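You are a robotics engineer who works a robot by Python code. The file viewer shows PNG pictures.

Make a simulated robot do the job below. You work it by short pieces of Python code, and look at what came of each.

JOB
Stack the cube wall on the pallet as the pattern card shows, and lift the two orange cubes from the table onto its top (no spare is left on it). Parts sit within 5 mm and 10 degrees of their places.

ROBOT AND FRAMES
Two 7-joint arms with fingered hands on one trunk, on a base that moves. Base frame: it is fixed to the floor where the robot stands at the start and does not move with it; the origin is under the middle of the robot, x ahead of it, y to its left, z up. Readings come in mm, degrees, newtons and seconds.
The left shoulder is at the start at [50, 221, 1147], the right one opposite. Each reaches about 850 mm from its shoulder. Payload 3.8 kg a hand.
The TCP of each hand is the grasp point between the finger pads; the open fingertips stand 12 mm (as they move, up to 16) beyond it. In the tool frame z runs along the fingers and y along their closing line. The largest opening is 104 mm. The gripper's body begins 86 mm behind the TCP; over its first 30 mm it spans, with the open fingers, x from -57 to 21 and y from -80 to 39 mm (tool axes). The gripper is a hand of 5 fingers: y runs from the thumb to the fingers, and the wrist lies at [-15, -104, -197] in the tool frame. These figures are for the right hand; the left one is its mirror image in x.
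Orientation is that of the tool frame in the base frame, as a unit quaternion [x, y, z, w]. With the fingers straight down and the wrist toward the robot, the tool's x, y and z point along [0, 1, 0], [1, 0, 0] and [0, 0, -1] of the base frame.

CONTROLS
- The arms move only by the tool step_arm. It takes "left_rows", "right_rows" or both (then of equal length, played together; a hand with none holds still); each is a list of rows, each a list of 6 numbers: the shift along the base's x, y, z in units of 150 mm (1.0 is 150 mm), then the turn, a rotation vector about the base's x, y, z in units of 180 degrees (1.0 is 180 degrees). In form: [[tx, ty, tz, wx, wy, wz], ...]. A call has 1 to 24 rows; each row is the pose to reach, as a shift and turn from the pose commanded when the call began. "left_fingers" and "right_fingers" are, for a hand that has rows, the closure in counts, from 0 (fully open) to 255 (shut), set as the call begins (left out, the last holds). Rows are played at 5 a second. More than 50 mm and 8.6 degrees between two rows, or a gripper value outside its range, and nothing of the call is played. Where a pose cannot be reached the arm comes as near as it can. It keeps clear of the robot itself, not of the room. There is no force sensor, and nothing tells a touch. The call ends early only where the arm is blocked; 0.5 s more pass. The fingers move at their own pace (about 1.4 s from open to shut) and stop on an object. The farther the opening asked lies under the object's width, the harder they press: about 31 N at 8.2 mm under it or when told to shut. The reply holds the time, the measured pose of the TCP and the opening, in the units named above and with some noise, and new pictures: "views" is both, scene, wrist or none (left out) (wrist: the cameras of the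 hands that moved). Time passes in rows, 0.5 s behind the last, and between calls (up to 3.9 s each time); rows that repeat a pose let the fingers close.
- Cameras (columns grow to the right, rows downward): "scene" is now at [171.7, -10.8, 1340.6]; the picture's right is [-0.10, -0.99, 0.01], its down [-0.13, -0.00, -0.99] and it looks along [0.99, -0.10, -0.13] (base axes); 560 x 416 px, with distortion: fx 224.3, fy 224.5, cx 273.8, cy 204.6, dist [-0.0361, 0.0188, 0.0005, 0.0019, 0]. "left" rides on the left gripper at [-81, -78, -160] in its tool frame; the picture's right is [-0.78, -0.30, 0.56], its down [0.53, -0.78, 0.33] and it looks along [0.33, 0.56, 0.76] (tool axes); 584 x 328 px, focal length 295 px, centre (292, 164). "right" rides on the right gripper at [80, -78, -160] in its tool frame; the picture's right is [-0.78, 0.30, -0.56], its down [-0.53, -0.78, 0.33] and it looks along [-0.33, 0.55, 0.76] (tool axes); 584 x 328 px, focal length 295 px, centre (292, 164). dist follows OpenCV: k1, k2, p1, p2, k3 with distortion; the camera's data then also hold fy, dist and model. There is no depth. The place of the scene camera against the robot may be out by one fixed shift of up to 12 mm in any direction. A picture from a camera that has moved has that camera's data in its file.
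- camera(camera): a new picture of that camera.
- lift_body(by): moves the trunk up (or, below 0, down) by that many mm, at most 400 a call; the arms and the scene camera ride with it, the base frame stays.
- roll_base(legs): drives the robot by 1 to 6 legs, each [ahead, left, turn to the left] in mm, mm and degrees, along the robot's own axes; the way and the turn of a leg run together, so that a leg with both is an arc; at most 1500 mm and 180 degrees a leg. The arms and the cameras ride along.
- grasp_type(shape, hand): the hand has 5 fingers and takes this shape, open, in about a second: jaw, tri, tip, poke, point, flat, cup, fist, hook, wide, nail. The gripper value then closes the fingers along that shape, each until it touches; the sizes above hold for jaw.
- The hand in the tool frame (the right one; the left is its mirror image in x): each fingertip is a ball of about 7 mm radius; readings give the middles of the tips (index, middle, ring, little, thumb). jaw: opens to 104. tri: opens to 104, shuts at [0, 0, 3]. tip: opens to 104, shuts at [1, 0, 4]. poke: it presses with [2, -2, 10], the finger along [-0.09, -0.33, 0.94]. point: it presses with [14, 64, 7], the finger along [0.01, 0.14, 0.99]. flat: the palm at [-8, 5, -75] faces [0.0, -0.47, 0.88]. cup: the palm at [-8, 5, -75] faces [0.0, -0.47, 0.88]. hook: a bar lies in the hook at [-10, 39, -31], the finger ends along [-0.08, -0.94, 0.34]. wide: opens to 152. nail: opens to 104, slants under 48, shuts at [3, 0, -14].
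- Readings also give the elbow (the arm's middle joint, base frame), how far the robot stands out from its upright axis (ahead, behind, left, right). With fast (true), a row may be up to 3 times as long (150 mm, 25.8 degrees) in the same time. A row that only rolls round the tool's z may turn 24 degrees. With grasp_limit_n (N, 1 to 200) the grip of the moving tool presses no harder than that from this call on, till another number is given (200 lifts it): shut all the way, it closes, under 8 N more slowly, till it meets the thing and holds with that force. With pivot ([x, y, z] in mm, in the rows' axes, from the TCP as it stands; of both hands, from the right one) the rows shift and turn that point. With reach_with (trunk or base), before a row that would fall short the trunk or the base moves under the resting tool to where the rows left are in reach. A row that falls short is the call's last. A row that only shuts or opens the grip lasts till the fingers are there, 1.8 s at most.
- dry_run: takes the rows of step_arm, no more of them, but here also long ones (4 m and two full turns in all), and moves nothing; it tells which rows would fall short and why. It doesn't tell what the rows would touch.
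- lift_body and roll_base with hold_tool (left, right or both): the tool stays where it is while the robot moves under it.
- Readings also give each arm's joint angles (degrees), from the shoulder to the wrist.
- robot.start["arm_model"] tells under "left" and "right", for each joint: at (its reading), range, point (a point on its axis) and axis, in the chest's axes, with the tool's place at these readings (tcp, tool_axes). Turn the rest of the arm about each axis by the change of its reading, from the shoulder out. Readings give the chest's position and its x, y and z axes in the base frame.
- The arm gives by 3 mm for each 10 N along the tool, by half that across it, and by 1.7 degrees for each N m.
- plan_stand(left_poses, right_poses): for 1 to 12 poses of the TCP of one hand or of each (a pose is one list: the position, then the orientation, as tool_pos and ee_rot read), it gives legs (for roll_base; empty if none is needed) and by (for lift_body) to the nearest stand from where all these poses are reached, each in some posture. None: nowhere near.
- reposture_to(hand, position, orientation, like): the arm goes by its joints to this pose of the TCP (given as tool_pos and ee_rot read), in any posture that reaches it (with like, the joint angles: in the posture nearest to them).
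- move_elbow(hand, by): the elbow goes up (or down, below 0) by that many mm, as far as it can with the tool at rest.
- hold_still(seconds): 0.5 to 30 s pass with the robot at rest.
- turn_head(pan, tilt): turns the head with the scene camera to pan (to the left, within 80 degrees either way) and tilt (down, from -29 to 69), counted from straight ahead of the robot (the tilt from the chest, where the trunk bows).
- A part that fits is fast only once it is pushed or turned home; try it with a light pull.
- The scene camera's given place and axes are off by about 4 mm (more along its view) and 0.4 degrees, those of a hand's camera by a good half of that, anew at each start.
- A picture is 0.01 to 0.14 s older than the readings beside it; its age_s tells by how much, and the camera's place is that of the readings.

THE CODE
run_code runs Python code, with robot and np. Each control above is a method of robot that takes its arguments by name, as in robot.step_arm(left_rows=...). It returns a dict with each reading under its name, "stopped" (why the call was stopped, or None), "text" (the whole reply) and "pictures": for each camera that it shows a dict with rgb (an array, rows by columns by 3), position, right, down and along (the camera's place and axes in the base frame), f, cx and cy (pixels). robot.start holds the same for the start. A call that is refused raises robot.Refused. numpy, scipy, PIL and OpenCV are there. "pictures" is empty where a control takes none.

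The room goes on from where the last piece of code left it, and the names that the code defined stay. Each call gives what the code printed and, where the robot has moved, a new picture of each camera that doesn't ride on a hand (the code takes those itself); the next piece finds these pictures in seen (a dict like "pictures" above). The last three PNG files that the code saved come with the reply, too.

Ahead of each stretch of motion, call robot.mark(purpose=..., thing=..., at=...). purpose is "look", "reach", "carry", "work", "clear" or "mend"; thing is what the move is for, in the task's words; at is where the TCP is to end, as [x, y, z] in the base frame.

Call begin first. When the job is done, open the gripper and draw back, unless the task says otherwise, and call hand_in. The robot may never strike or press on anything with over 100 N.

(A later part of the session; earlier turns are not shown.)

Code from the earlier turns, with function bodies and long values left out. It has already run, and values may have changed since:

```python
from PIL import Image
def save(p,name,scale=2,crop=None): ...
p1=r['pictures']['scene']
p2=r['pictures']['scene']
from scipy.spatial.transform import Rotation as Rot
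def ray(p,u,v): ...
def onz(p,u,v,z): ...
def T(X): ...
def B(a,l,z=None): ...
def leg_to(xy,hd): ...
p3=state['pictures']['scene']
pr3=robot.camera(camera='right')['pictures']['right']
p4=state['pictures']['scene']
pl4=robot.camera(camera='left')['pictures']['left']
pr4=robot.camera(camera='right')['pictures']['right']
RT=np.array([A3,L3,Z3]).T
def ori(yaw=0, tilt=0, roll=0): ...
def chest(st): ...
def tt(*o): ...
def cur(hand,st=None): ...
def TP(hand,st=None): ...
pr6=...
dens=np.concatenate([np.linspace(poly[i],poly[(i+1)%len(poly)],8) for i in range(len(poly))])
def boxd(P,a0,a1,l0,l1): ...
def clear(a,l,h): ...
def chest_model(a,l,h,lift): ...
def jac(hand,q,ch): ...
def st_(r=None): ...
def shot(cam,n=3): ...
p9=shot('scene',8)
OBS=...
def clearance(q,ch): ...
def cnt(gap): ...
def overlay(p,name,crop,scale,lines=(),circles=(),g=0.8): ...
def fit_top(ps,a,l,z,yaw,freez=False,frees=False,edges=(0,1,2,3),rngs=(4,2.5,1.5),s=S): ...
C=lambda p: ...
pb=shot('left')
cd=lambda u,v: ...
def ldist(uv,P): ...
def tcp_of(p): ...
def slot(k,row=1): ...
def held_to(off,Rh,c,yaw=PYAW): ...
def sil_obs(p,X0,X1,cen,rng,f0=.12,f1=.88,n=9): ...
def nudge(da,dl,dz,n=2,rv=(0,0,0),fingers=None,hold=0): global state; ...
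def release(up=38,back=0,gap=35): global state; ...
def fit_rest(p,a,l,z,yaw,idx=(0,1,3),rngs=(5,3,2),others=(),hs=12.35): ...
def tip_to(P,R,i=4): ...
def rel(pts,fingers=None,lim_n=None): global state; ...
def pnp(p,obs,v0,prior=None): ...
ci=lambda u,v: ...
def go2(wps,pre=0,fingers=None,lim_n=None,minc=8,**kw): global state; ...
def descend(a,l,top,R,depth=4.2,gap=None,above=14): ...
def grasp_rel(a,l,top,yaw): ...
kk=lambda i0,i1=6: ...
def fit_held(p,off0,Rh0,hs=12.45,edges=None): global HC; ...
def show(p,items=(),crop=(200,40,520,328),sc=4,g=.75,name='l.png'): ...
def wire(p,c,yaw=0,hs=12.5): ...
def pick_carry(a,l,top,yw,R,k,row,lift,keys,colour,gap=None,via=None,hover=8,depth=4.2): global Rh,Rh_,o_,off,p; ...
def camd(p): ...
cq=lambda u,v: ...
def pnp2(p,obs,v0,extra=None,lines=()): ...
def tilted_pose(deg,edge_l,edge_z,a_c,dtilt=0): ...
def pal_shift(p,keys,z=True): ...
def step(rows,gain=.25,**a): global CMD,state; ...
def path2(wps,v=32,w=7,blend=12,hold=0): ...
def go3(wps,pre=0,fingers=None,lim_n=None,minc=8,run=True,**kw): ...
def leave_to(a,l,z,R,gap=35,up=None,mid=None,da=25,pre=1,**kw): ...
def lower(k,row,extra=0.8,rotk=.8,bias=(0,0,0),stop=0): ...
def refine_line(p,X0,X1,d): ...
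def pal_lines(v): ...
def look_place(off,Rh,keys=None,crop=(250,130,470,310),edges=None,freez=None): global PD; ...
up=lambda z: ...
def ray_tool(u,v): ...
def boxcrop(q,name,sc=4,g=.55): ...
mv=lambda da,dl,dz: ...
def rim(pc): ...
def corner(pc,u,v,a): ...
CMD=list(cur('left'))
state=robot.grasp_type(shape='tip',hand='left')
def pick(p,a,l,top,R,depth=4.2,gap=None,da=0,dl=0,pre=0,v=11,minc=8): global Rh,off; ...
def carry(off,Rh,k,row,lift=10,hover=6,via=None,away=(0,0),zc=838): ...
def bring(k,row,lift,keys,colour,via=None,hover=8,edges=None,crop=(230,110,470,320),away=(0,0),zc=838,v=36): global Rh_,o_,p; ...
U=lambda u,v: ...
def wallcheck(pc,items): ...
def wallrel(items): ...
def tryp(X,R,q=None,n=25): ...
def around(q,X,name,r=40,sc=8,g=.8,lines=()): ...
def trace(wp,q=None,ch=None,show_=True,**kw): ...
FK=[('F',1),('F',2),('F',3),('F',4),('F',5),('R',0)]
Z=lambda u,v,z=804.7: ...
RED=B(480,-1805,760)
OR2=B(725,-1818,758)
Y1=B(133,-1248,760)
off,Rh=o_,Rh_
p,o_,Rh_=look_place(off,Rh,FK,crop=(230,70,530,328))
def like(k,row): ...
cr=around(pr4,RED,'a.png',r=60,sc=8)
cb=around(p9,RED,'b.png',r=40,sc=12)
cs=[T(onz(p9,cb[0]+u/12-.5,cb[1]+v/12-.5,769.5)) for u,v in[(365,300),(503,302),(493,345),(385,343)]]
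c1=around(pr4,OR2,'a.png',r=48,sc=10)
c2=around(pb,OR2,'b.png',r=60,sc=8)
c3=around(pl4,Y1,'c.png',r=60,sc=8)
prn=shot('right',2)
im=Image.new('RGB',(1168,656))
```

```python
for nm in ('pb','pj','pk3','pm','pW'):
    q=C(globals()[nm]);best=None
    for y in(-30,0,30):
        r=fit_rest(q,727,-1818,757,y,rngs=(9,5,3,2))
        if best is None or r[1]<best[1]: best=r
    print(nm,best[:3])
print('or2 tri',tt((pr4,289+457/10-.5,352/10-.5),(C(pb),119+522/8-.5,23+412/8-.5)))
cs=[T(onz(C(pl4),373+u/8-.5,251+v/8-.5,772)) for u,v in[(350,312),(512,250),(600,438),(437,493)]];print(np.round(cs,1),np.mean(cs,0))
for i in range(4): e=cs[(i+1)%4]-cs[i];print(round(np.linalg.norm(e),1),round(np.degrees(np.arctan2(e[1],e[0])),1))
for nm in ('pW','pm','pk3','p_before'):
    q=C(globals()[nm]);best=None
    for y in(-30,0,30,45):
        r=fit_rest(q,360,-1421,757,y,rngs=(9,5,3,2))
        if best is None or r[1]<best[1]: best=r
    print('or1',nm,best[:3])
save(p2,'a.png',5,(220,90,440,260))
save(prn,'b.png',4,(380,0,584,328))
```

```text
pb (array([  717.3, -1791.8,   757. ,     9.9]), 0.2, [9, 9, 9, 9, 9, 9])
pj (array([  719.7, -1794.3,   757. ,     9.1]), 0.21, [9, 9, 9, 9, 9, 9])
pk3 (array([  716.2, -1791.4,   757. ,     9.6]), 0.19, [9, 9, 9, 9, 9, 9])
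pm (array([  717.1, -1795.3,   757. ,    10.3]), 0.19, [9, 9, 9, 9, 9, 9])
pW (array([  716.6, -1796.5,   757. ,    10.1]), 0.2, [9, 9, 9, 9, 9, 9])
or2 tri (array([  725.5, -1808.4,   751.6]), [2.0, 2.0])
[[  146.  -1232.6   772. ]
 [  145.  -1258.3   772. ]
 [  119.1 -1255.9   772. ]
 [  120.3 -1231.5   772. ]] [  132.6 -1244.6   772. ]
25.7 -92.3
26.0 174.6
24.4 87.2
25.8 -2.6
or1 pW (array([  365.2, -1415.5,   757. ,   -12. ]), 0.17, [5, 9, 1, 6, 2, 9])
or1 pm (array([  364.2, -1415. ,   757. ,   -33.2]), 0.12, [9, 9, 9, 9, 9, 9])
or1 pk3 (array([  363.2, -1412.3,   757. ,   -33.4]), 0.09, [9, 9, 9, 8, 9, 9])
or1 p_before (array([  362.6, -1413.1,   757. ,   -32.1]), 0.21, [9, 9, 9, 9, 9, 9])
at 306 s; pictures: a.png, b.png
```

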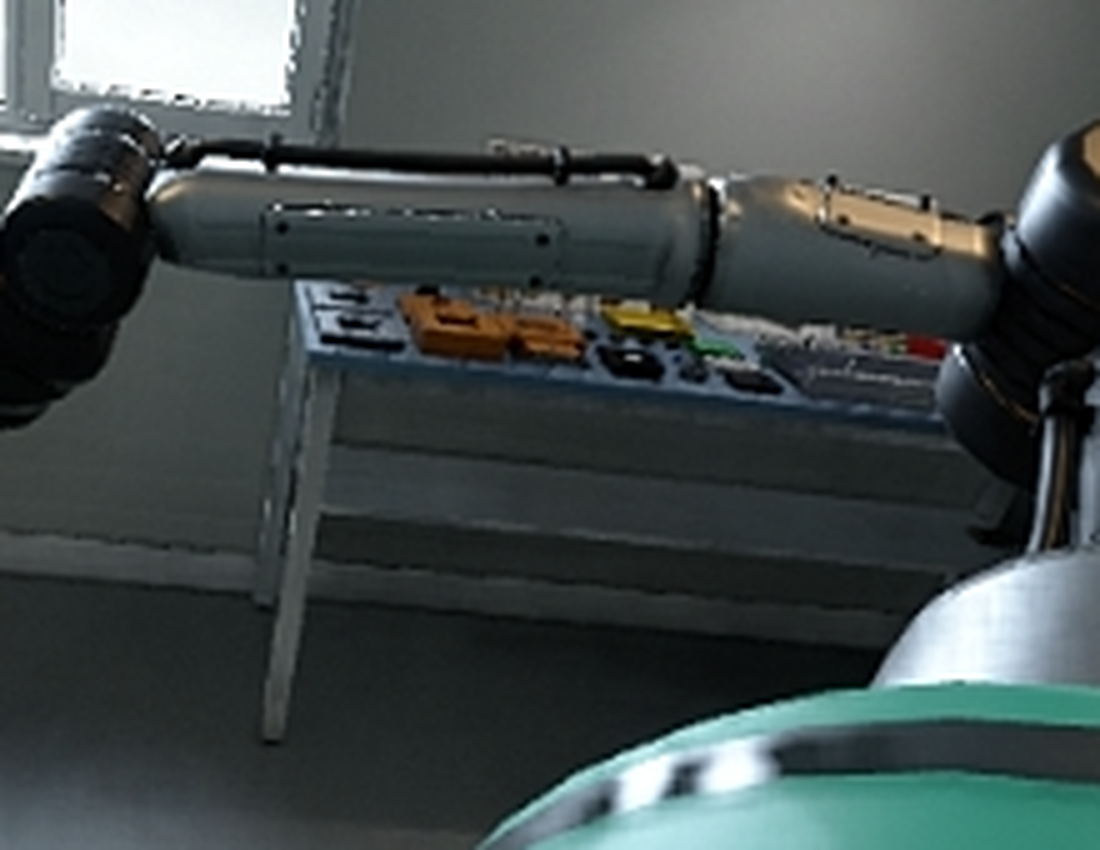

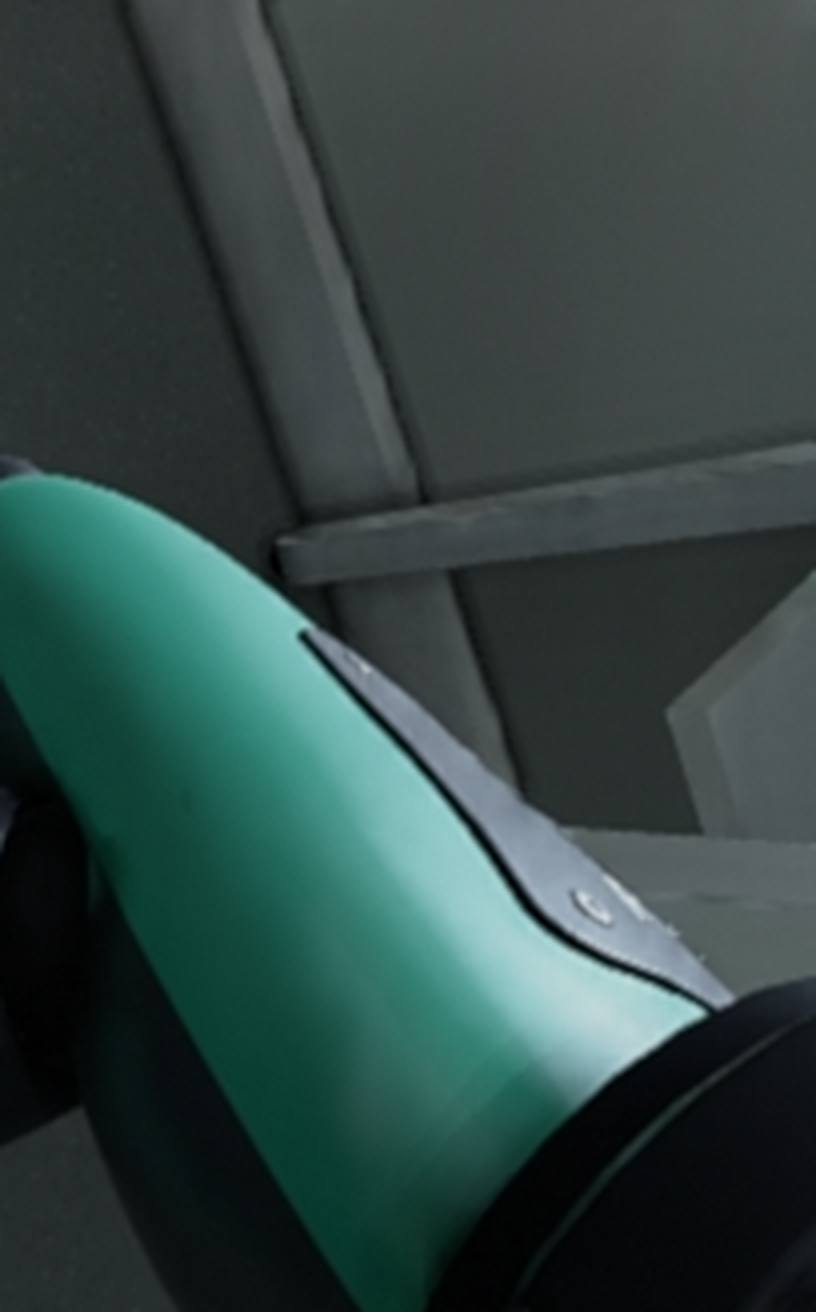

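```python
P2=lambda u,v:(220+u/5-.5,90+v/5-.5)
print('near foot',T(onz(p2,*P2(272,742),0)),T(onz(prn,343,200,0)),'far foot',T(onz(p2,*P2(262,605),0)),T(onz(prn,380+280/4,540/4,0)))
print('skirting',T(onz(prn,380+130/4,0,0)),T(onz(prn,380+295/4,505/4,0)))
def onl(p,u,v,l):
    o,d=ray(p,u,v);o_=T(o);d_=d@RT;return o_+d_*(l-o_[1])/d_[1]
print('top near corner',onl(p2,*P2(305,355),-1845),'orange case top',onl(p2,*P2(430,325),-1900),'far things',onl(p2,*P2(520,142),-2350),onl(p2,*P2(297,283),-2250))
print('sill',onl(p2,*P2(0,140),-2320),'window right side',onl(p2,*P2(335,140),-2400))
ch=chest(state);qr=np.array(state['right_joint angles']);Xr,Rr,Pr,Jr=jac('right',qr,ch)
print(np.round([T(x) for x in Pr]),T(Xr));print('camera',T(prn['position']))
print(dens[::8].round())
for a,l,h in [(-188,-1185,-56.5),(-188,-1245,-56.5),(-188,-1265,-56.5),(-188,-1185,-70),(-200,-1260,-56.5),(-280,-1750,-56),(-270,-1750,-56),(-255,-1750,-35),(-260,-1720,-45)]: print(a,l,h,round(clear(a,l,h)))
```

```text
near foot [ -601.6 -1870.      0. ] [ -577.2 -1862.5     0. ] far foot [ -597.7 -2376.1     0. ] [ -580.6 -2361.1     0. ]
skirting [ -109.8 -2408.6     0. ] [ -560.5 -2394.2     0. ]
top near corner [ -557.4 -1845.    766.8] orange case top [ -753.6 -1900.    819.9] far things [ -952.7 -2350.   1055.9] [ -567.2 -2250.    773.4]
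sill [   -5.9 -2320.    953.6] window right side [ -615.8 -2400.   1012. ]
[[ -252. -1364.   968.]
 [ -310. -1402.   968.]
 [ -387. -1436.   993.]
 [ -572. -1523.  1021.]
 [ -535. -1522.   919.]
 [ -412. -1493.   735.]
 [ -403. -1506.   683.]] [ -380.5 -1511.4   514.4]
camera [ -324.8 -1451.2   691.3]
[[ 232.    0.]
 [ 228.  100.]
 [ 222.  160.]
 [ 208.  200.]
 [ 182.  270.]
 [ 158.  293.]
 [  90.  292.]
 [  10.  284.]
 [-100.  240.]
 [-260.  140.]
 [-330.   60.]
 [-349.    0.]
 [-330.  -60.]
 [-260. -140.]
 [-100. -240.]
 [  10. -284.]
 [  90. -292.]
 [ 158. -293.]
 [ 182. -270.]
 [ 208. -200.]
 [ 222. -160.]
 [ 228. -100.]]
-188 -1185 -56.5 31
-188 -1245 -56.5 0
-188 -1265 -56.5 0
-188 -1185 -70 5
-200 -1260 -56.5 0
-280 -1750 -56 4
-270 -1750 -56 0
-255 -1750 -35 0
-260 -1720 -45 0
at 306 s; pictures: none, as the robot has not moved
```

```python
def clear2(a,l,h):
    c,s_=np.cos(np.radians(h)),np.sin(np.radians(h));P=dens@np.array([[c,s_],[-s_,c]])+[a,l]
    return min(clear(a,l,h),boxd(P,-2000,-560,-2400,-1843),P[:,1].min()+2390)
chm=chest_model(-188.3,-1185.2,-56.5,-150);ch=chest(state);print(T(chm[0]),T(ch[0]))
Xl,Rl,Pl,Jl=jac('left',np.array(state['left_joint angles']),ch)
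print(np.round([T(x) for x in Pl]))
wr_t=Rl.T@(Pl[5]-Xl);sh_c=ch[1].T@(Pl[1]-ch[0]);print(wr_t,sh_c,np.linalg.norm(Pl[5]-Pl[1]))
for j4 in (2,15,25,35,45,130,140):
    q=np.array(state['left_joint angles']);q[3]=j4;_,_,P_,_=jac('left',q,ch);print(j4,round(np.linalg.norm(P_[5]-P_[1])),end=' | ')
print()
def shl(a,l,h,lift=-150):
    c,Rc_=chest_model(a,l,h,lift);return c+Rc_@sh_c
def wd(st,X,R): return np.linalg.norm(X+R.apply(wr_t)-shl(*st))
tg={'red':(B(488,-1802,765),ori(-46,7,15)),'2.5':(B(732,-1387,880),ori(0,7,15)),'4.5':(B(732,-1447,880),ori(0,7,-8)),'o3':(B(732,-1402,905),ori(0,7,-8))}
out=[]
for h in range(-100,-9,5):
    for a in range(-340,-139,10):
        for l in range(-1400,-1099,10):
            dr=wd((a,l,h),*tg['red'])
            if dr<640:
                c=clear2(a,l,h)
                if c>=15: out.append((round(dr),round(wd((a,l,h),*tg['2.5'])),a,l,h,round(c)))
print(sorted(out,key=lambda x:max(x[0],x[1]))[:8])
print(sorted([o for o in out if o[0]<600 and o[5]>=22],key=lambda x:np.hypot(x[2]+188,x[3]+1185)+4*abs(x[4]+56.5))[:6])
print({k:round(wd((-188,-1185,-56.5),*v)) for k,v in tg.items()})
```

```text
[ -142.4 -1254.5   982.4] [ -145.6 -1249.5   982.9]
[[    2. -1197.   968.]
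 [   60. -1159.   969.]
 [  146. -1170.   956.]
 [  346. -1218.   946.]
 [  443. -1264.   963.]
 [  610. -1392.  1038.]
 [  647. -1395.   997.]]
[  15.1 -104.5 -197.3] [ 39.7 221.2   0.2] 601.871307631728
2 621 | 15 622 | 25 618 | 35 609 | 45 596 | 130 317 | 140 270 | 
[(593, 569, -140, -1100, -90, 19), (595, 584, -160, -1110, -90, 17), (597, 564, -140, -1110, -85, 19), (598, 579, -150, -1100, -90, 22), (598, 579, -160, -1120, -85, 18), (600, 594, -170, -1110, -90, 20), (600, 594, -180, -1130, -85, 18), (599, 601, -170, -1100, -95, 17)]
[(598, 661, -290, -1310, -60, 23), (597, 661, -290, -1290, -65, 23), (597, 663, -290, -1270, -70, 23), (598, 669, -300, -1320, -60, 31), (593, 661, -290, -1340, -55, 23), (596, 669, -300, -1300, -65, 29)]
{'red': 652, '2.5': 609, '4.5': 601, 'o3': 589}
at 306 s; pictures: none, as the robot has not moved
```

```python
OBS['cubewall']=(718,746,-1480,-1355,746,828)
OBS['bins']=(55,375,-1305,-1150,746,786)
def simpath(wp,q,ch,X0R0=None,show_=True,**kw):
    global CMD
    keep=CMD;X0,Rm,_,_=jac('left',q,ch);CMD=[X0,Rot.from_matrix(Rm)]
    try: o=trace(wp,q=q.copy(),ch=ch,show_=show_,**kw)
    finally: CMD=keep
    return o[-1][1].astype(float)
def simroll(q,s0,s1,n=6):
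    for k in range(n+1):
        s=np.array(s0)+(np.array(s1)-np.array(s0))*k/n;c=chest_model(*s,-150);X,Rm,P,_=jac('left',q,c)
        print(s.round(),'TCP',T(X).round(),'elbow',T(P[3]).round(),clearance(q,c)[0],'base',round(clear2(*s)))
S0=(-188.3,-1185.2,-56.5);S1=(-403,-1185,-56.5);S2=(-182,-1118,-86)
q=np.array(state['left_joint angles']);ch=chest(state);X,R=CMD;a0,l0,z0=T(X)
wpA=[(B(a0,l0,z0+18),R,16),(B(a0-8,l0,890),R),(B(600,-1385,915),ori(-15,6,-3)),(B(440,-1335,885),ori(-58,7,-2))]
qA=simpath(wpA,q,ch,v=40,blend=25,w=8)
simroll(qA,S0,S1,3)
c1=chest_model(*S1,-150)
wpB=[(B(140,-1250,830),ori(-90,7,-2)),(B(133,-1245,770),ori(-93.5,7,-2),16)]
qB=simpath(wpB,qA,c1,v=30,blend=20)
wpC=[(B(133,-1245,815),ori(-93.5,7,-2),20),(B(200,-1270,890),ori(-60,7,-2))]
qC=simpath(wpC,qB,c1,v=36,blend=20)
simroll(qC,S1,S2)
c2=chest_model(*S2,-150)
wpD=[(B(600,-1447,905),ori(-15,7,-2)),(B(725,-1447,892),ori(0,7,-2)),(B(732,-1447,846),ori(0,7,-2),16)]
qD=simpath(wpD,qC,c2,v=40,blend=20,w=8)
```

```text
[  729. -1419.   859.] [100.  48. -37.  40.  27. -75.  37.] [  346. -1220.   951.] (45, 'wall', 'hand')
[  689. -1410.   897.] [ 94.  56. -33.  60.  32. -85.  38.] [  351. -1177.   938.] (36, 'conv', 'elbow')
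[  617. -1390.   911.] [ 79.  70. -25.  86.  46. -89.  42.] [  345. -1100.   931.] (11, 'conv', 'elbow')
[  557. -1371.   907.] [ 59.  94. -19. 102.  70. -72.  43.] [  313. -1013.   992.] (72, 'conv', 'elbow')
[  500. -1354.   896.] [ 63. 115. -35. 114.  92. -50.  31.] [ 259. -965. 1064.] (88, 'micro', 'elbow')
[  450. -1338.   887.] [ 74. 121. -46. 121. 105. -45.  12.] [ 226. -938. 1067.] (71, 'micro', 'elbow')
[  440. -1335.   885.] [ 76. 122. -48. 123. 108. -45.   8.] [ 221. -933. 1065.] (67, 'micro', 'elbow')
[ -188. -1185.   -56.] TCP [  437. -1339.   875.] elbow [ 225. -939. 1065.] (70, 'micro', 'elbow') base 31
[ -260. -1185.   -56.] TCP [  366. -1339.   875.] elbow [ 153. -939. 1065.] (70, 'micro', 'elbow') base 79
[ -331. -1185.   -56.] TCP [  294. -1339.   875.] elbow [  82. -939. 1065.] (71, 'micro', 'elbow') base 136
[ -403. -1185.   -56.] TCP [  223. -1339.   875.] elbow [  10. -939. 1065.] (90, 'micro', 'elbow') base 194
[  213. -1329.   870.] [ 80. 124. -52. 124. 112. -45.   1.] [   0. -930. 1061.] (87, 'micro', 'elbow')
[  178. -1291.   851.] [ 92. 130. -65. 128. 125. -48. -25.] [ -34. -904. 1039.] (83, 'micro', 'elbow')
[  145. -1255.   830.] [100. 135. -75. 129. 132. -56. -47.] [ -62. -888. 1016.] (66, 'bins', 'hand')
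[  137. -1248.   802.] [101. 136. -81. 130. 132. -55. -53.] [ -67. -885. 1010.] (38, 'bins', 'hand')
[  134. -1245.   775.] [101. 135. -86. 130. 131. -53. -57.] [ -64. -886. 1007.] (11, 'bins', 'hand')
[  133. -1245.   770.] [101. 135. -87. 130. 131. -53. -58.] [ -64. -886. 1006.] (6, 'bins', 'hand')
[  131. -1246.   781.] [101. 135. -85. 130. 132. -54. -57.] [ -65. -886. 1008.] (16, 'bins', 'hand')
[  137. -1247.   816.] [101. 136. -79. 129. 133. -58. -53.] [ -66. -886. 1011.] (52, 'bins', 'hand')
[  160. -1255.   846.] [ 97. 137. -71. 129. 131. -52. -38.] [ -69. -888. 1029.] (81, 'bins', 'hand')
[  186. -1265.   874.] [ 90. 137. -62. 129. 126. -47. -21.] [ -67. -896. 1055.] (110, 'bins', 'hand')
[  200. -1270.   890.] [ 85. 137. -57. 128. 123. -45. -11.] [ -65. -903. 1073.] (126, 'bins', 'hand')
[  200. -1270.   890.] [ 85. 137. -57. 128. 123. -45. -11.] [ -65. -903. 1073.] (126, 'bins', 'hand')
[ -403. -1185.   -56.] TCP [  200. -1269.   887.] elbow [ -63. -904. 1074.] (122, 'bins', 'hand') base 194
[ -366. -1174.   -61.] TCP [  228. -1309.   887.] elbow [  -3. -923. 1074.] (94, 'micro', 'elbow') base 158
[ -329. -1163.   -66.] TCP [  251. -1348.   887.] elbow [  54. -944. 1074.] (85, 'micro', 'elbow') base 125
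[ -292. -1152.   -71.] TCP [  269. -1386.   887.] elbow [ 108. -967. 1074.] (96, 'micro', 'elbow') base 95
[ -256. -1140.   -76.] TCP [  284. -1422.   887.] elbow [ 159. -991. 1074.] (113, 'micro', 'elbow') base 68
[ -219. -1129.   -81.] TCP [  295. -1456.   887.] elbow [  207. -1015.  1074.] (101, 'panelB', 'hand') base 45
[ -182. -1118.   -86.] TCP [  302. -1488.   887.] elbow [  252. -1041.  1074.] (97, 'panelB', 'hand') base 27
[  319. -1486.   888.] [ 84. 138. -57. 127. 122. -44.  -8.] [  248. -1040.  1080.] (91, 'panelB', 'hand')
[  382. -1477.   892.] [ 76. 141. -57. 122. 117. -39.   4.] [  237. -1047.  1107.] (88, 'panelA', 'hand')
[  444. -1468.   895.] [ 66. 143. -56. 116. 112. -34.  19.] [  231. -1070.  1138.] (73, 'panelA', 'hand')
[  507. -1460.   899.] [ 55. 144. -55. 107. 108. -32.  35.] [  232. -1107.  1164.] (73, 'panelA', 'hand')
[  570. -1451.   903.] [ 43. 142. -53.  96. 106. -34.  49.] [  242. -1152.  1175.] (81, 'panelA', 'hand')
[  641. -1447.   901.] [ 32. 134. -48.  78. 107. -39.  54.] [  272. -1196.  1153.] (99, 'panelA', 'hand')
[  717. -1447.   890.] [ 14. 120. -32.  49. 110. -48.  49.] [  311. -1249.  1093.] (59, 'wall', 'hand')
[  729. -1447.   863.] [  8. 116. -28.  45. 110. -46.  49.] [  318. -1259.  1072.] (47, 'wall', 'hand')
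[  732. -1447.   846.] [  6. 115. -27.  45. 109. -44.  49.] [  321. -1261.  1065.] (41, 'cubewall', 'hand')
[  732. -1447.   846.] [  6. 115. -27.  45. 109. -44.  49.] [  321. -1261.  1065.] (41, 'cubewall', 'hand')
at 306 s; pictures: none, as the robot has not moved
```

```python
robot.mark(purpose='reach',thing='yellow cube in the green bin',at=B(133,-1245,768).tolist())
del OBS['cubewall']
wpA=[(B(a0,l0,z0+18),R,16),(B(a0-8,l0,895),R),(B(620,-1375,925),ori(-12,6,-3)),(B(440,-1335,885),ori(-58,7,-2))]
go3(wpA,pre=1,fingers=cnt(38),v=42,blend=25,w=8.3)
ps=shot('scene',4); save(ps,'s0.png',10,(245,145,335,215))
leg=leg_to(B(S1[0],S1[1],0)[:2],32.3+S1[2]);print(leg)
state=robot.roll_base(legs=[leg]);st_();CMD=list(cur('left'))
p=shot('left',3);save(p,'l0.png',2)
```

```text
rows 13 clear [(15, 'conv', 'elbow'), (44, 'wall', 'hand'), (64, 'bins', 'elbow')] lim 21 
stopped None | t 310.1 | TCP [  440.8 -1334.9   886.6] gap 37.0 | q [ 81. 120. -50. 122. 105. -48.   9.] elbow [ 227. -933. 1046.] | base [ -188.4 -1185.2] -56.5 trunk [-74.0, 383.0]
   off cmd [0.8 0.1 1.6] tips [-0.5, 27.0, 3.9] [-0.1, -27.0, 3.1]
[-118.65219781877387, -178.83339615221635, -3.552713678800501e-15]
stopped None | t 312.4 | TCP [  219.2 -1334.    885.7] gap 37.0 | q [ 81. 120. -50. 122. 105. -49.   9.] elbow [   5. -929. 1045.] | base [ -408.9 -1183.8] -56.3 trunk [-72.0, 384.0]
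at 312 s; pictures: scene, s0.png, l0.png
```

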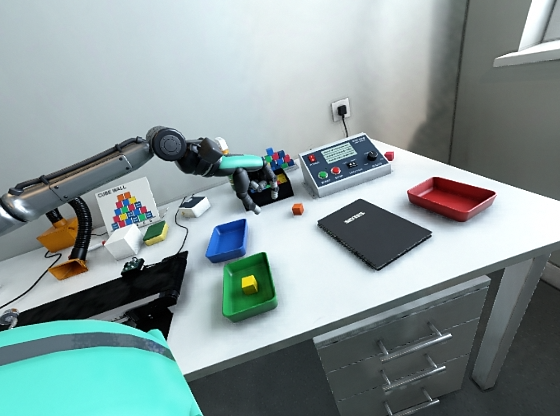

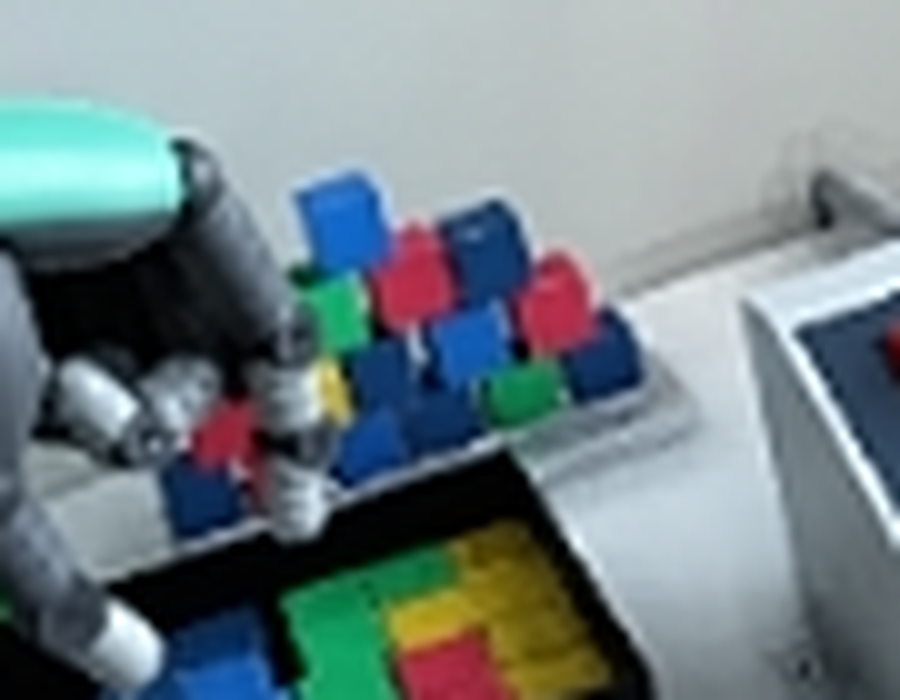

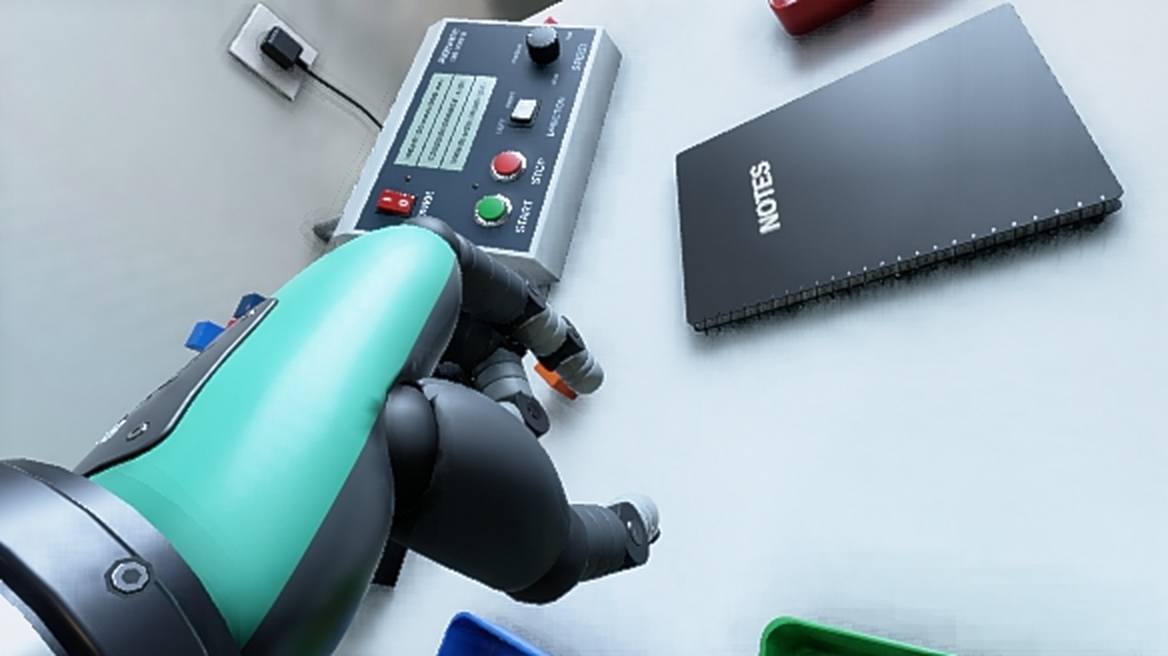

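```python
Rg=ori(-93.5,7,-2)
go3([(B(142,-1252,832),ori(-88,7,-2)),(B(133,-1244,797),Rg,16)],v=32,blend=20)
p=shot('left',4);pc=C(p);print(T(tcp_of(p)[0]),T(CMD[0]))
r_=fit_top(pc,132.6,-1244.6,771,-3.5,rngs=(8,4,2));print(r_);print(fit_top(pc,*r_[0][:4],freez=True))
show(p,[r_[0]],crop=(200,60,480,328))
```

```text
rows 8 clear [(33, 'bins', 'hand'), (60, 'conv', 'flange'), (73, 'table', 'hand')] lim 13 
stopped None | t 314.3 | TCP [  134.4 -1244.7   797.3] gap 37.0 | q [103. 134. -83. 128. 131. -58. -54.] elbow [ -65. -881. 1000.] | base [ -408.6 -1183.7] -56.3 trunk [-72.0, 384.0]
   off cmd [ 1.4 -0.7  0.3] tips [-0.5, 27.0, 3.9] [-0.1, -27.0, 3.1]
[  134.5 -1244.2   797.2] [  133.3 -1244.2   797.1]
(array([  132.3, -1244.2,   771. ,    -2.4,    25. ]), 0.15, [[9, 9, 8, 7]])
(array([  131.9, -1243.4,   772.3,    -2.3,    25. ]), 0.18, [[9, 9, 7, 7]])
at 314 s; pictures: scene, l.png
```

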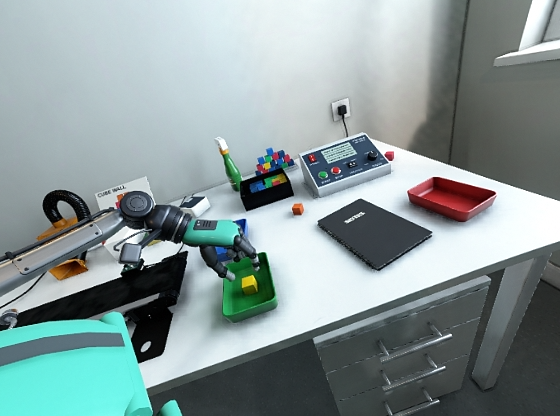

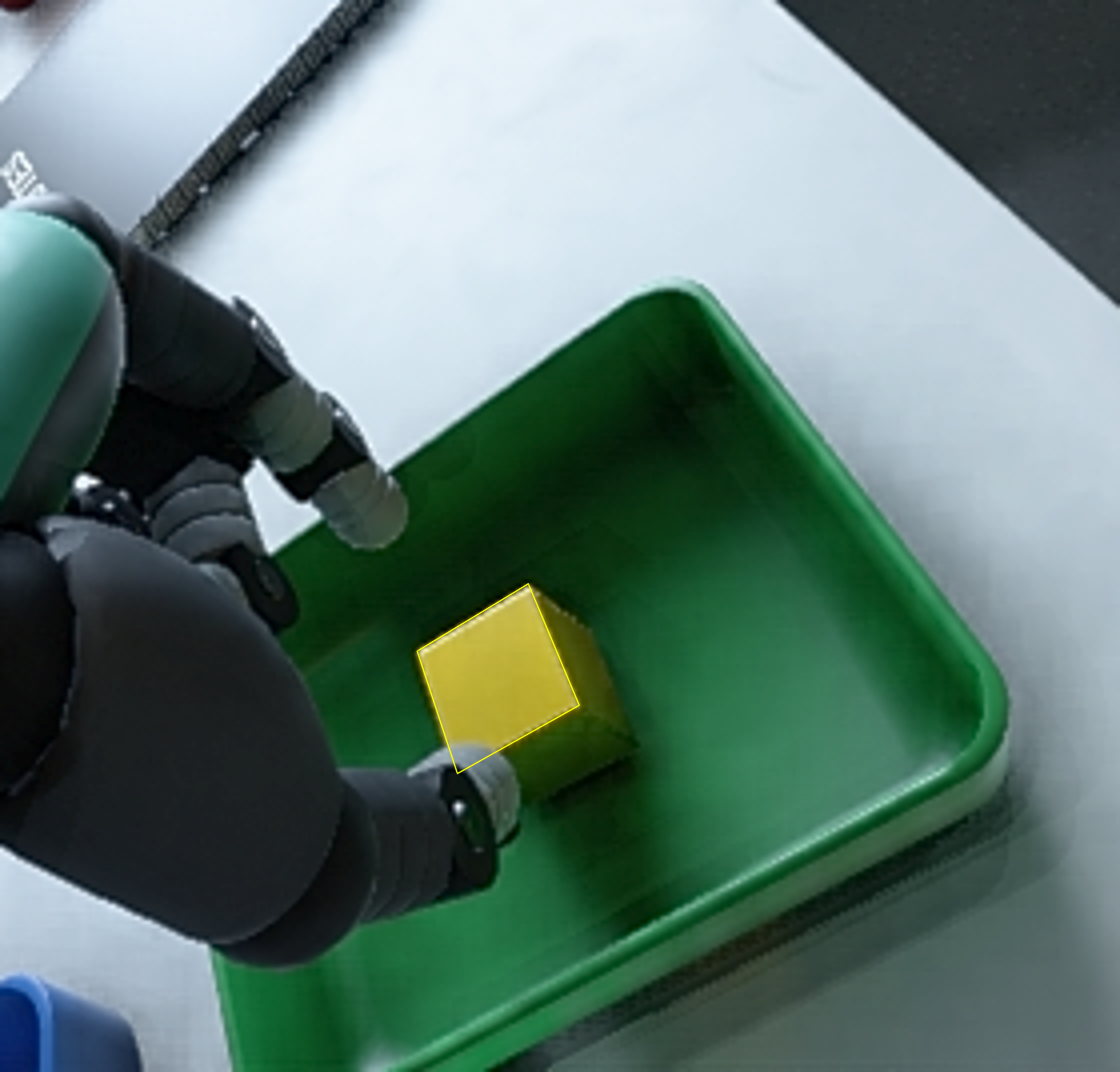

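```python
Z=lambda u,v,z:T(onz(pc,200+u/4-.5,60+v/4-.5,z)).round(1)
for z in (778,783): print(z,'left inner',Z(420,1045,z),Z(600,945,z),Z(930,775,z),'right',Z(400,470,z),Z(620,305,z))
ps=shot('scene',4)
print(tt((pc,200+680/4-.5,60+284/4-.5),(ps,276.5,300.5)),tt((pc,200+995/4-.5,60+725/4-.5),(ps,224.5,314.5)))
save(ps,'s0.png',10,(205,235,295,330))
```

```text
778 left inner [  163.7 -1194.5   778. ] [  130.8 -1194.7   778. ] [   78.9 -1193.5   778. ] right [  131.1 -1289.6   778. ] [   78.2 -1291.2   778. ]
783 left inner [  160.9 -1193.    783. ] [  128.9 -1193.2   783. ] [   78.6 -1192.1   783. ] right [  129.2 -1285.4   783. ] [   77.9 -1286.9   783. ]
(array([   67.3, -1297.1,   766. ]), [0.2, 0.2]) (array([   69.5, -1198. ,   772.9]), [1.7, 1.7])
at 314 s; pictures: s0.png
```

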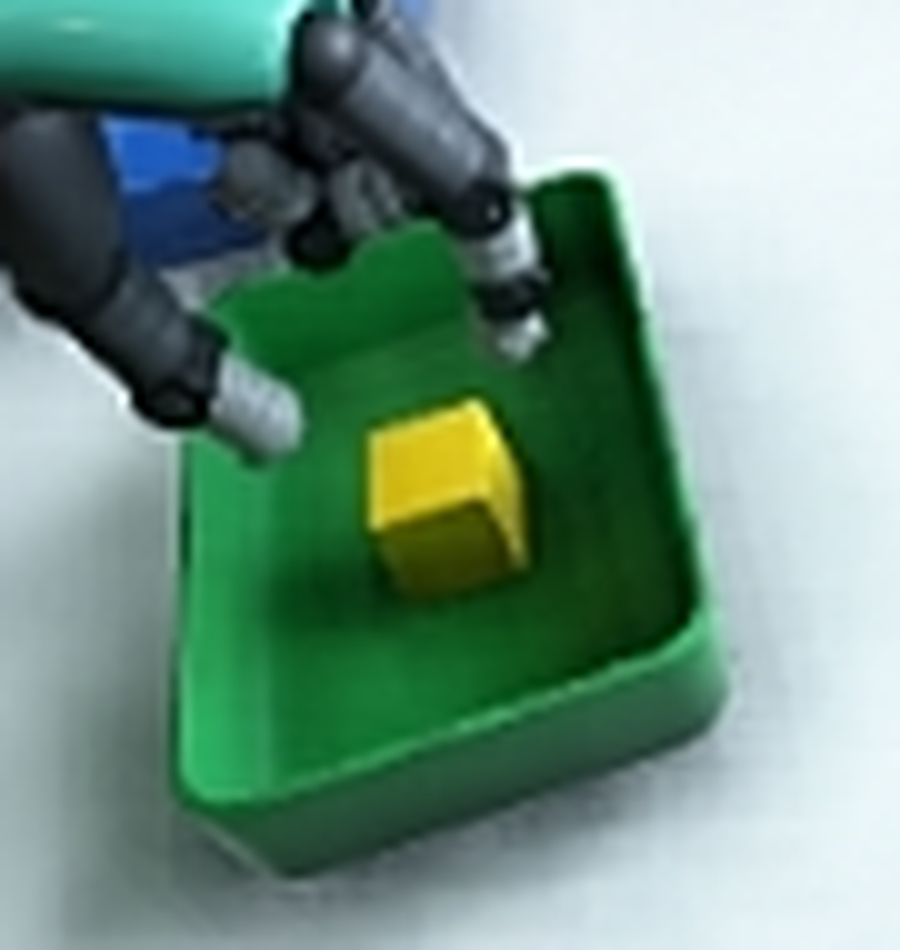

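```python
OBS['bins']=(55,375,-1305,-1150,746,780)
pick(p,132.3,-1244.2,771,ori(-92.4,7,-2),gap=32,minc=5,v=10)
X,R=CMD;a,l,z=T(X);Xt,Rt=held_to(off,Rh,slot(4.5,4))
robot.mark(purpose='carry',thing='yellow cube to its place in the wall',at=Xt.tolist())
go3([(B(a+1,l,z+45),R,20),(B(225,-1285,890),ori(-58,7,-2))],pre=2,fingers=255,lim_n=9,v=36,blend=20,minc=5)
p=shot('left',2);o_,Rh_,ln=fit_held(p,off,Rh);overlay(C(p),'l.png',(230,130,400,290),5,ln)
q=np.array(state['left_joint angles']);x,y,h=state['robot x, y, heading'];s_=(*T([x,y,0])[:2],h-32.3)
simroll(q,s_,S2,4);print(leg_to(B(S2[0],S2[1],0)[:2],32.3+S2[2]))
```

```text
rows 5 clear [(9, 'bins', 'hand'), (38, 'conv', 'flange'), (43, 'table', 'hand')] lim 13 
stopped None | t 315.6 | TCP [  132.7 -1244.5   767.4] gap 30.1 | q [102. 134. -89. 128. 129. -53. -56.] elbow [ -65. -883.  998.] | base [ -408.6 -1183.7] -56.3 trunk [-72.0, 384.0]
   off cmd [ 1.  -0.7  0.6] tips [0.0, 22.6, 3.8] [0.3, -23.5, 4.0]
rows 11 clear [(8, 'bins', 'hand'), (38, 'conv', 'flange'), (42, 'table', 'hand')] lim 13 
stopped None | t 319.0 | TCP [  224.8 -1284.9   890.3] gap 22.6 | q [ 84. 128. -55. 122. 115. -48.  -3.] elbow [ -31. -912. 1057.] | base [ -408.6 -1183.7] -56.3 trunk [-72.0, 384.0]
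   off cmd [-0.2  0.1  0.3] tips [0.0, 18.4, 4.7] [0.0, -17.9, 2.7]
held off [-1.  -0.5  8.4] centre [  224.8 -1286.    880.9] rot [ -0.1  -3.1 -56.7] res 0.2 [9, 9, 9, 9, 9]
[ -409. -1184.   -56.] TCP [  228. -1285.   886.] elbow [ -29. -914. 1060.] (96, 'micro', 'elbow') base 200
[ -352. -1167.   -64.] TCP [  266. -1350.   886.] elbow [  60. -949. 1060.] (76, 'micro', 'elbow') base 145
[ -295. -1151.   -71.] TCP [  294. -1412.   886.] elbow [ 141. -988. 1060.] (102, 'micro', 'elbow') base 97
[ -239. -1134.   -79.] TCP [  312. -1469.   886.] elbow [  215. -1029.  1060.] (92, 'panelB', 'hand') base 57
[ -182. -1118.   -86.] TCP [  321. -1521.   886.] elbow [  282. -1072.  1060.] (89, 'panelB', 'hand') base 27
[11.174129883174263, 238.37952207371907, -29.700000000000003]
at 319 s; pictures: scene, l.png
```

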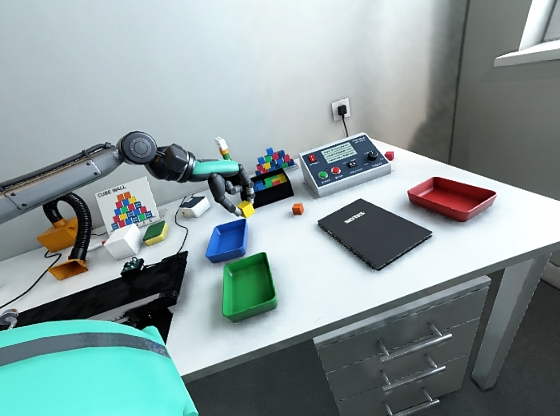

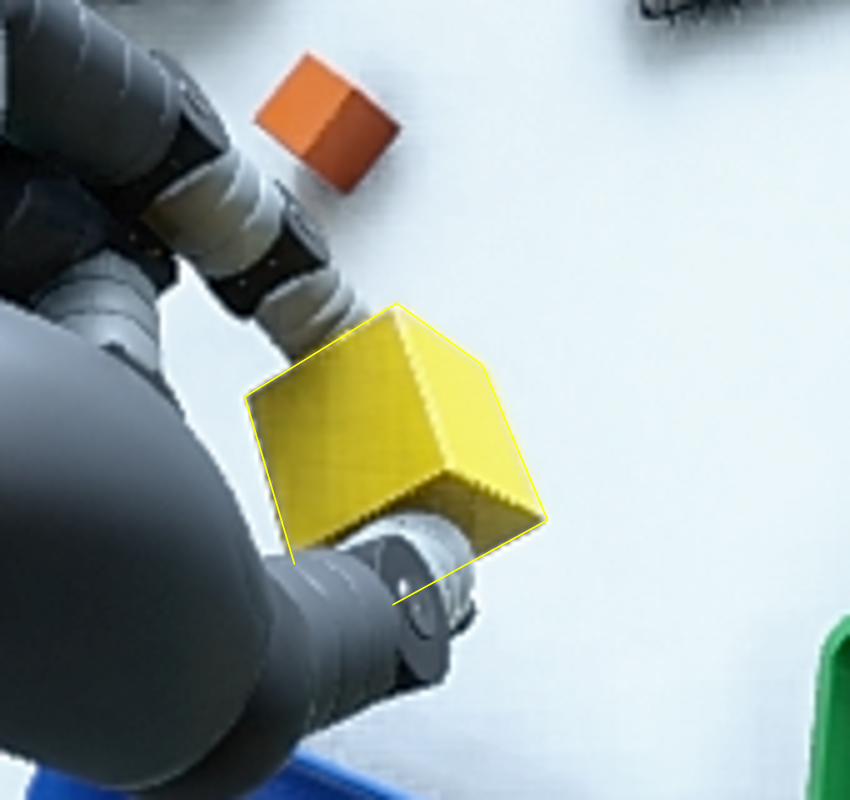

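```python
ps=shot('scene',6);pS1=ps
im=Image.fromarray((255*(ps['rgb']/255.)**.55).astype(np.uint8)).crop((295,245,560,416)).resize((265*5,171*5),Image.BICUBIC);im.save('s0.png')
def ona(p,u,v,a):
    o,d=ray(p,u,v);o_=T(o);d_=d@RT;return o_+d_*(a-o_[0])/d_[0]
for a in(55,65): print(a,ona(ps,315,345,a),ona(ps,334,405,a),ona(ps,486,292,a),ona(ps,463,385,a))
print('table edge',T(onz(ps,200,368,745)),T(onz(ps,400,299,745)),T(onz(ps,555,247,745)))
print('handles',[ona(ps,u,v,14).round() for u,v in[(382,360),(450,335),(383,389),(444,366)]],'leg foot',T(onz(ps,483,390,0)))
```

```text
55 [   55.  -1336.2   607. ] [   55.  -1329.2   283.3] [   55.  -1742.9   568.5] [   55.  -1753.9    82.6]
65 [   65.  -1336.1   588.1] [   65.  -1328.8   252.3] [   65.  -1758.1   548.1] [   65.  -1769.4    44.1]
table edge [    9.1 -1145.4   745. ] [    3.7 -1495.3   745. ] [   -1.8 -1765.5   745. ]
handles [array([   14., -1461.,   540.]), array([   14., -1619.,   539.]), array([   14., -1457.,   398.]), array([   14., -1618.,   401.])] leg foot [   49.8 -1832.8     0. ]
at 319 s; pictures: s0.png
```

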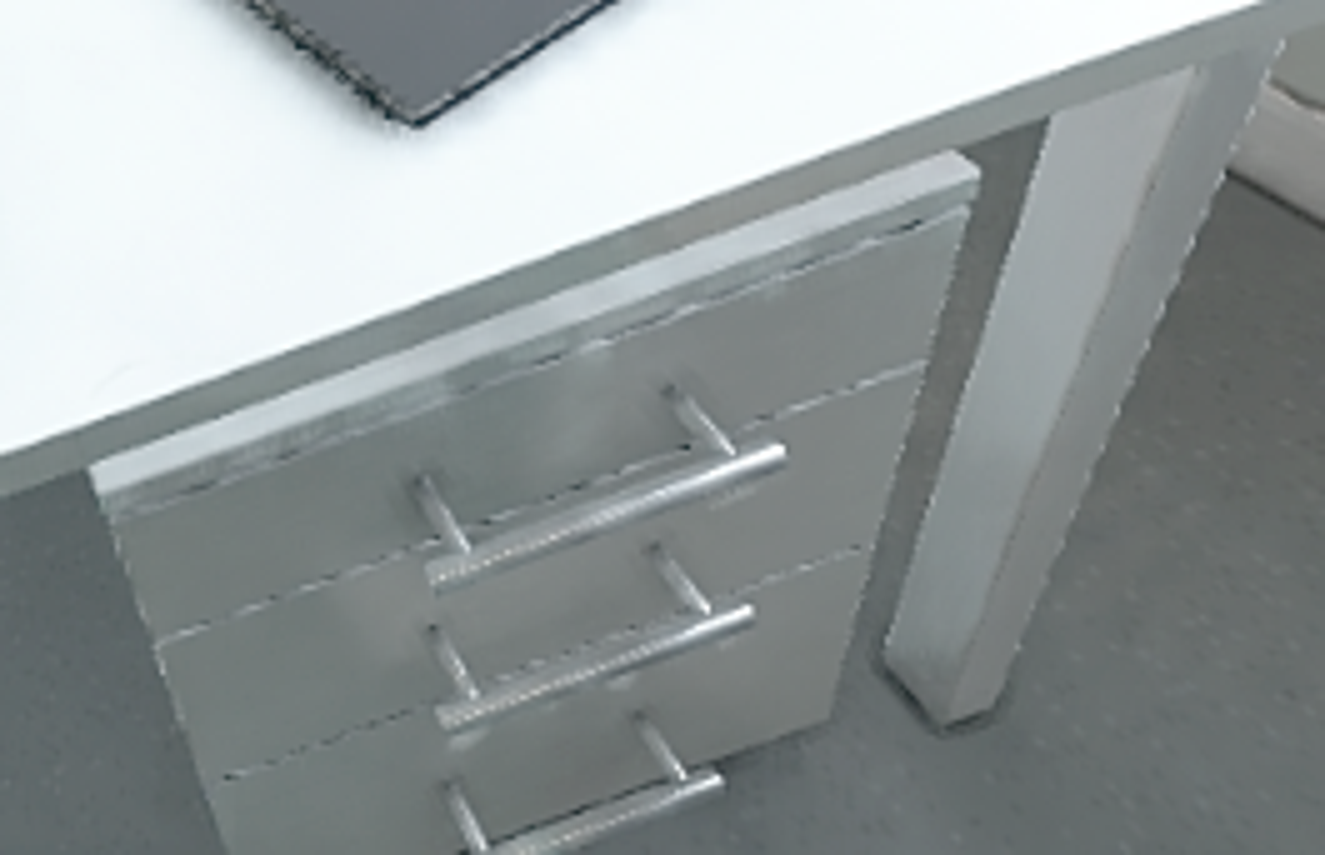

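```python
leg=leg_to(B(S2[0]-3,S2[1],0)[:2],32.3+S2[2])
state=robot.roll_base(legs=[leg]);st_();CMD=list(cur('left'))
x,y,h=state['robot x, y, heading'];s_=(*T([x,y,0])[:2],h-32.3);print(s_,clear2(*s_),state['stands out'],{k:round(wd(s_,*v)) for k,v in tg.items()})
off,Rh=o_,Rh_
p=shot('left',2);o_,Rh_,ln=fit_held(p,off,Rh)
Xt,Rt=held_to(off,Rh,slot(4.5,4));at,lt,zt=T(Xt);print(at,lt,zt)
wp=[(B(590,-1470,912),ori(-22,7,-2)),(B(705,lt,zt+48),Rt,36),(B(at,lt,zt+42),Rt,22),(B(at,lt,zt+33),Rt,13)]
_=trace(wp,v=40,blend=20,w=8.3)
go3(wp,v=40,blend=20,w=8.3,run=False)
```

```text
stopped None | t 321.2 | TCP [  311.3 -1530.2   889.5] gap 22.6 | q [ 84. 128. -55. 122. 115. -48.  -3.] elbow [  279. -1077.  1059.] | base [ -188.3 -1119.2] -86.9 trunk [-72.0, 384.0]
(np.float64(-188.2677502703194), np.float64(-1119.1782807971892), -86.9) 25.94170586657199 [475.0, 366.0, 539.0, 575.0] {'red': 609, '2.5': 606, '4.5': 600, 'o3': 593}
held off [-0.6 -0.3  8.6] centre [  311.3 -1529.8   882.7] rot [ -0.8  -3.  -87.3] res 0.15 [9, 9, 9, 9, 9]
732.0744392487027 -1445.5926775563184 846.4228032228244
[  329. -1526.   893.] [ 83. 130. -55. 121. 113. -47.  -0.] [  275. -1074.  1062.] (94, 'panelB', 'hand')
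[  396. -1511.   898.] [ 78. 133. -55. 116. 108. -44.  12.] [  265. -1073.  1083.] (83, 'panelA', 'hand')
[  464. -1496.   904.] [ 70. 134. -54. 109. 102. -43.  26.] [  262. -1086.  1103.] (74, 'panelA', 'hand')
[  532. -1482.   909.] [ 62. 133. -51.  99.  96. -44.  39.] [  267. -1112.  1118.] (81, 'panelA', 'hand')
[  599. -1467.   912.] [ 52. 128. -48.  85.  93. -49.  49.] [  282. -1147.  1117.] (89, 'panelA', 'hand')
[  667. -1453.   902.] [ 42. 119. -40.  65.  93. -54.  50.] [  306. -1190.  1090.] (102, 'wall', 'hand')
[  722. -1445.   892.] [ 16. 108. -12.  39.  93. -58.  42.] [  323. -1248.  1049.] (51, 'wall', 'hand')
[  731. -1445.   881.] [  7. 107.  -5.  34.  95. -57.  39.] [  324. -1261.  1041.] (42, 'wall', 'hand')
[  731. -1445.   881.] [  7. 107.  -5.  34.  95. -57.  39.] [  324. -1261.  1041.] (42, 'wall', 'hand')
rows 15 clear [(42, 'wall', 'hand'), (73, 'panelA', 'hand'), (94, 'panelB', 'hand')] lim 13 [  7. 107.  -5.  34.  95. -57.  39.]
at 321 s; pictures: scene
```

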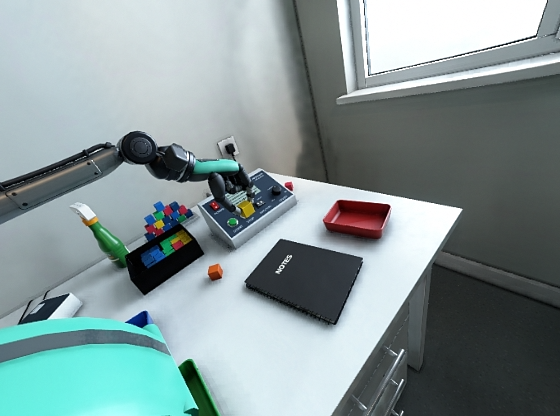

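```python
go3(wp,v=40,blend=20,w=8.3)
p,o_,Rh_=look_place(off,Rh,[('F',2),('F',3),('F',4),('F',5),('R',0)],crop=(230,90,490,328));print('to go',slot(4.5,4)+PD-HC[0])
wallrel([(5,3),(5.5,2)])
```

```text
rows 15 clear [(42, 'wall', 'hand'), (73, 'panelA', 'hand'), (94, 'panelB', 'hand')] lim 13 
stopped None | t 324.7 | TCP [  731.2 -1443.    880.5] gap 22.5 | q [  8. 107.  -5.  34.  94. -57.  39.] elbow [  323. -1259.  1039.] | base [ -188.6 -1119.2] -86.9 trunk [-72.0, 384.0]
   off cmd [-0.9  2.6  1.1] tips [0.0, 18.4, 4.7] [0.0, -17.9, 2.7]
held off [-1.2 -0.3  8.5] centre [  731.6 -1446.8   871.7] rot [-0.9  1.  -1.5] res 0.07 [9, 9, 9, 9, 9]
cam TCP - reply [ 0.2 -2.1 -0.3] - cmd [-0.5 -0.1  0.5]
pallet shift [-1.8 -1.2  0. ] 0.18
to go [ -1.2  -1.5 -33.6]
(5, 3) [-0.7  1. ] 2.5 0.18 [[0, 0, 7, 9]]
(5.5, 2) [1.8 0. ] 0.1 0.0 [[0, 0, 0, 0]]
at 325 s; pictures: scene, l.png
```

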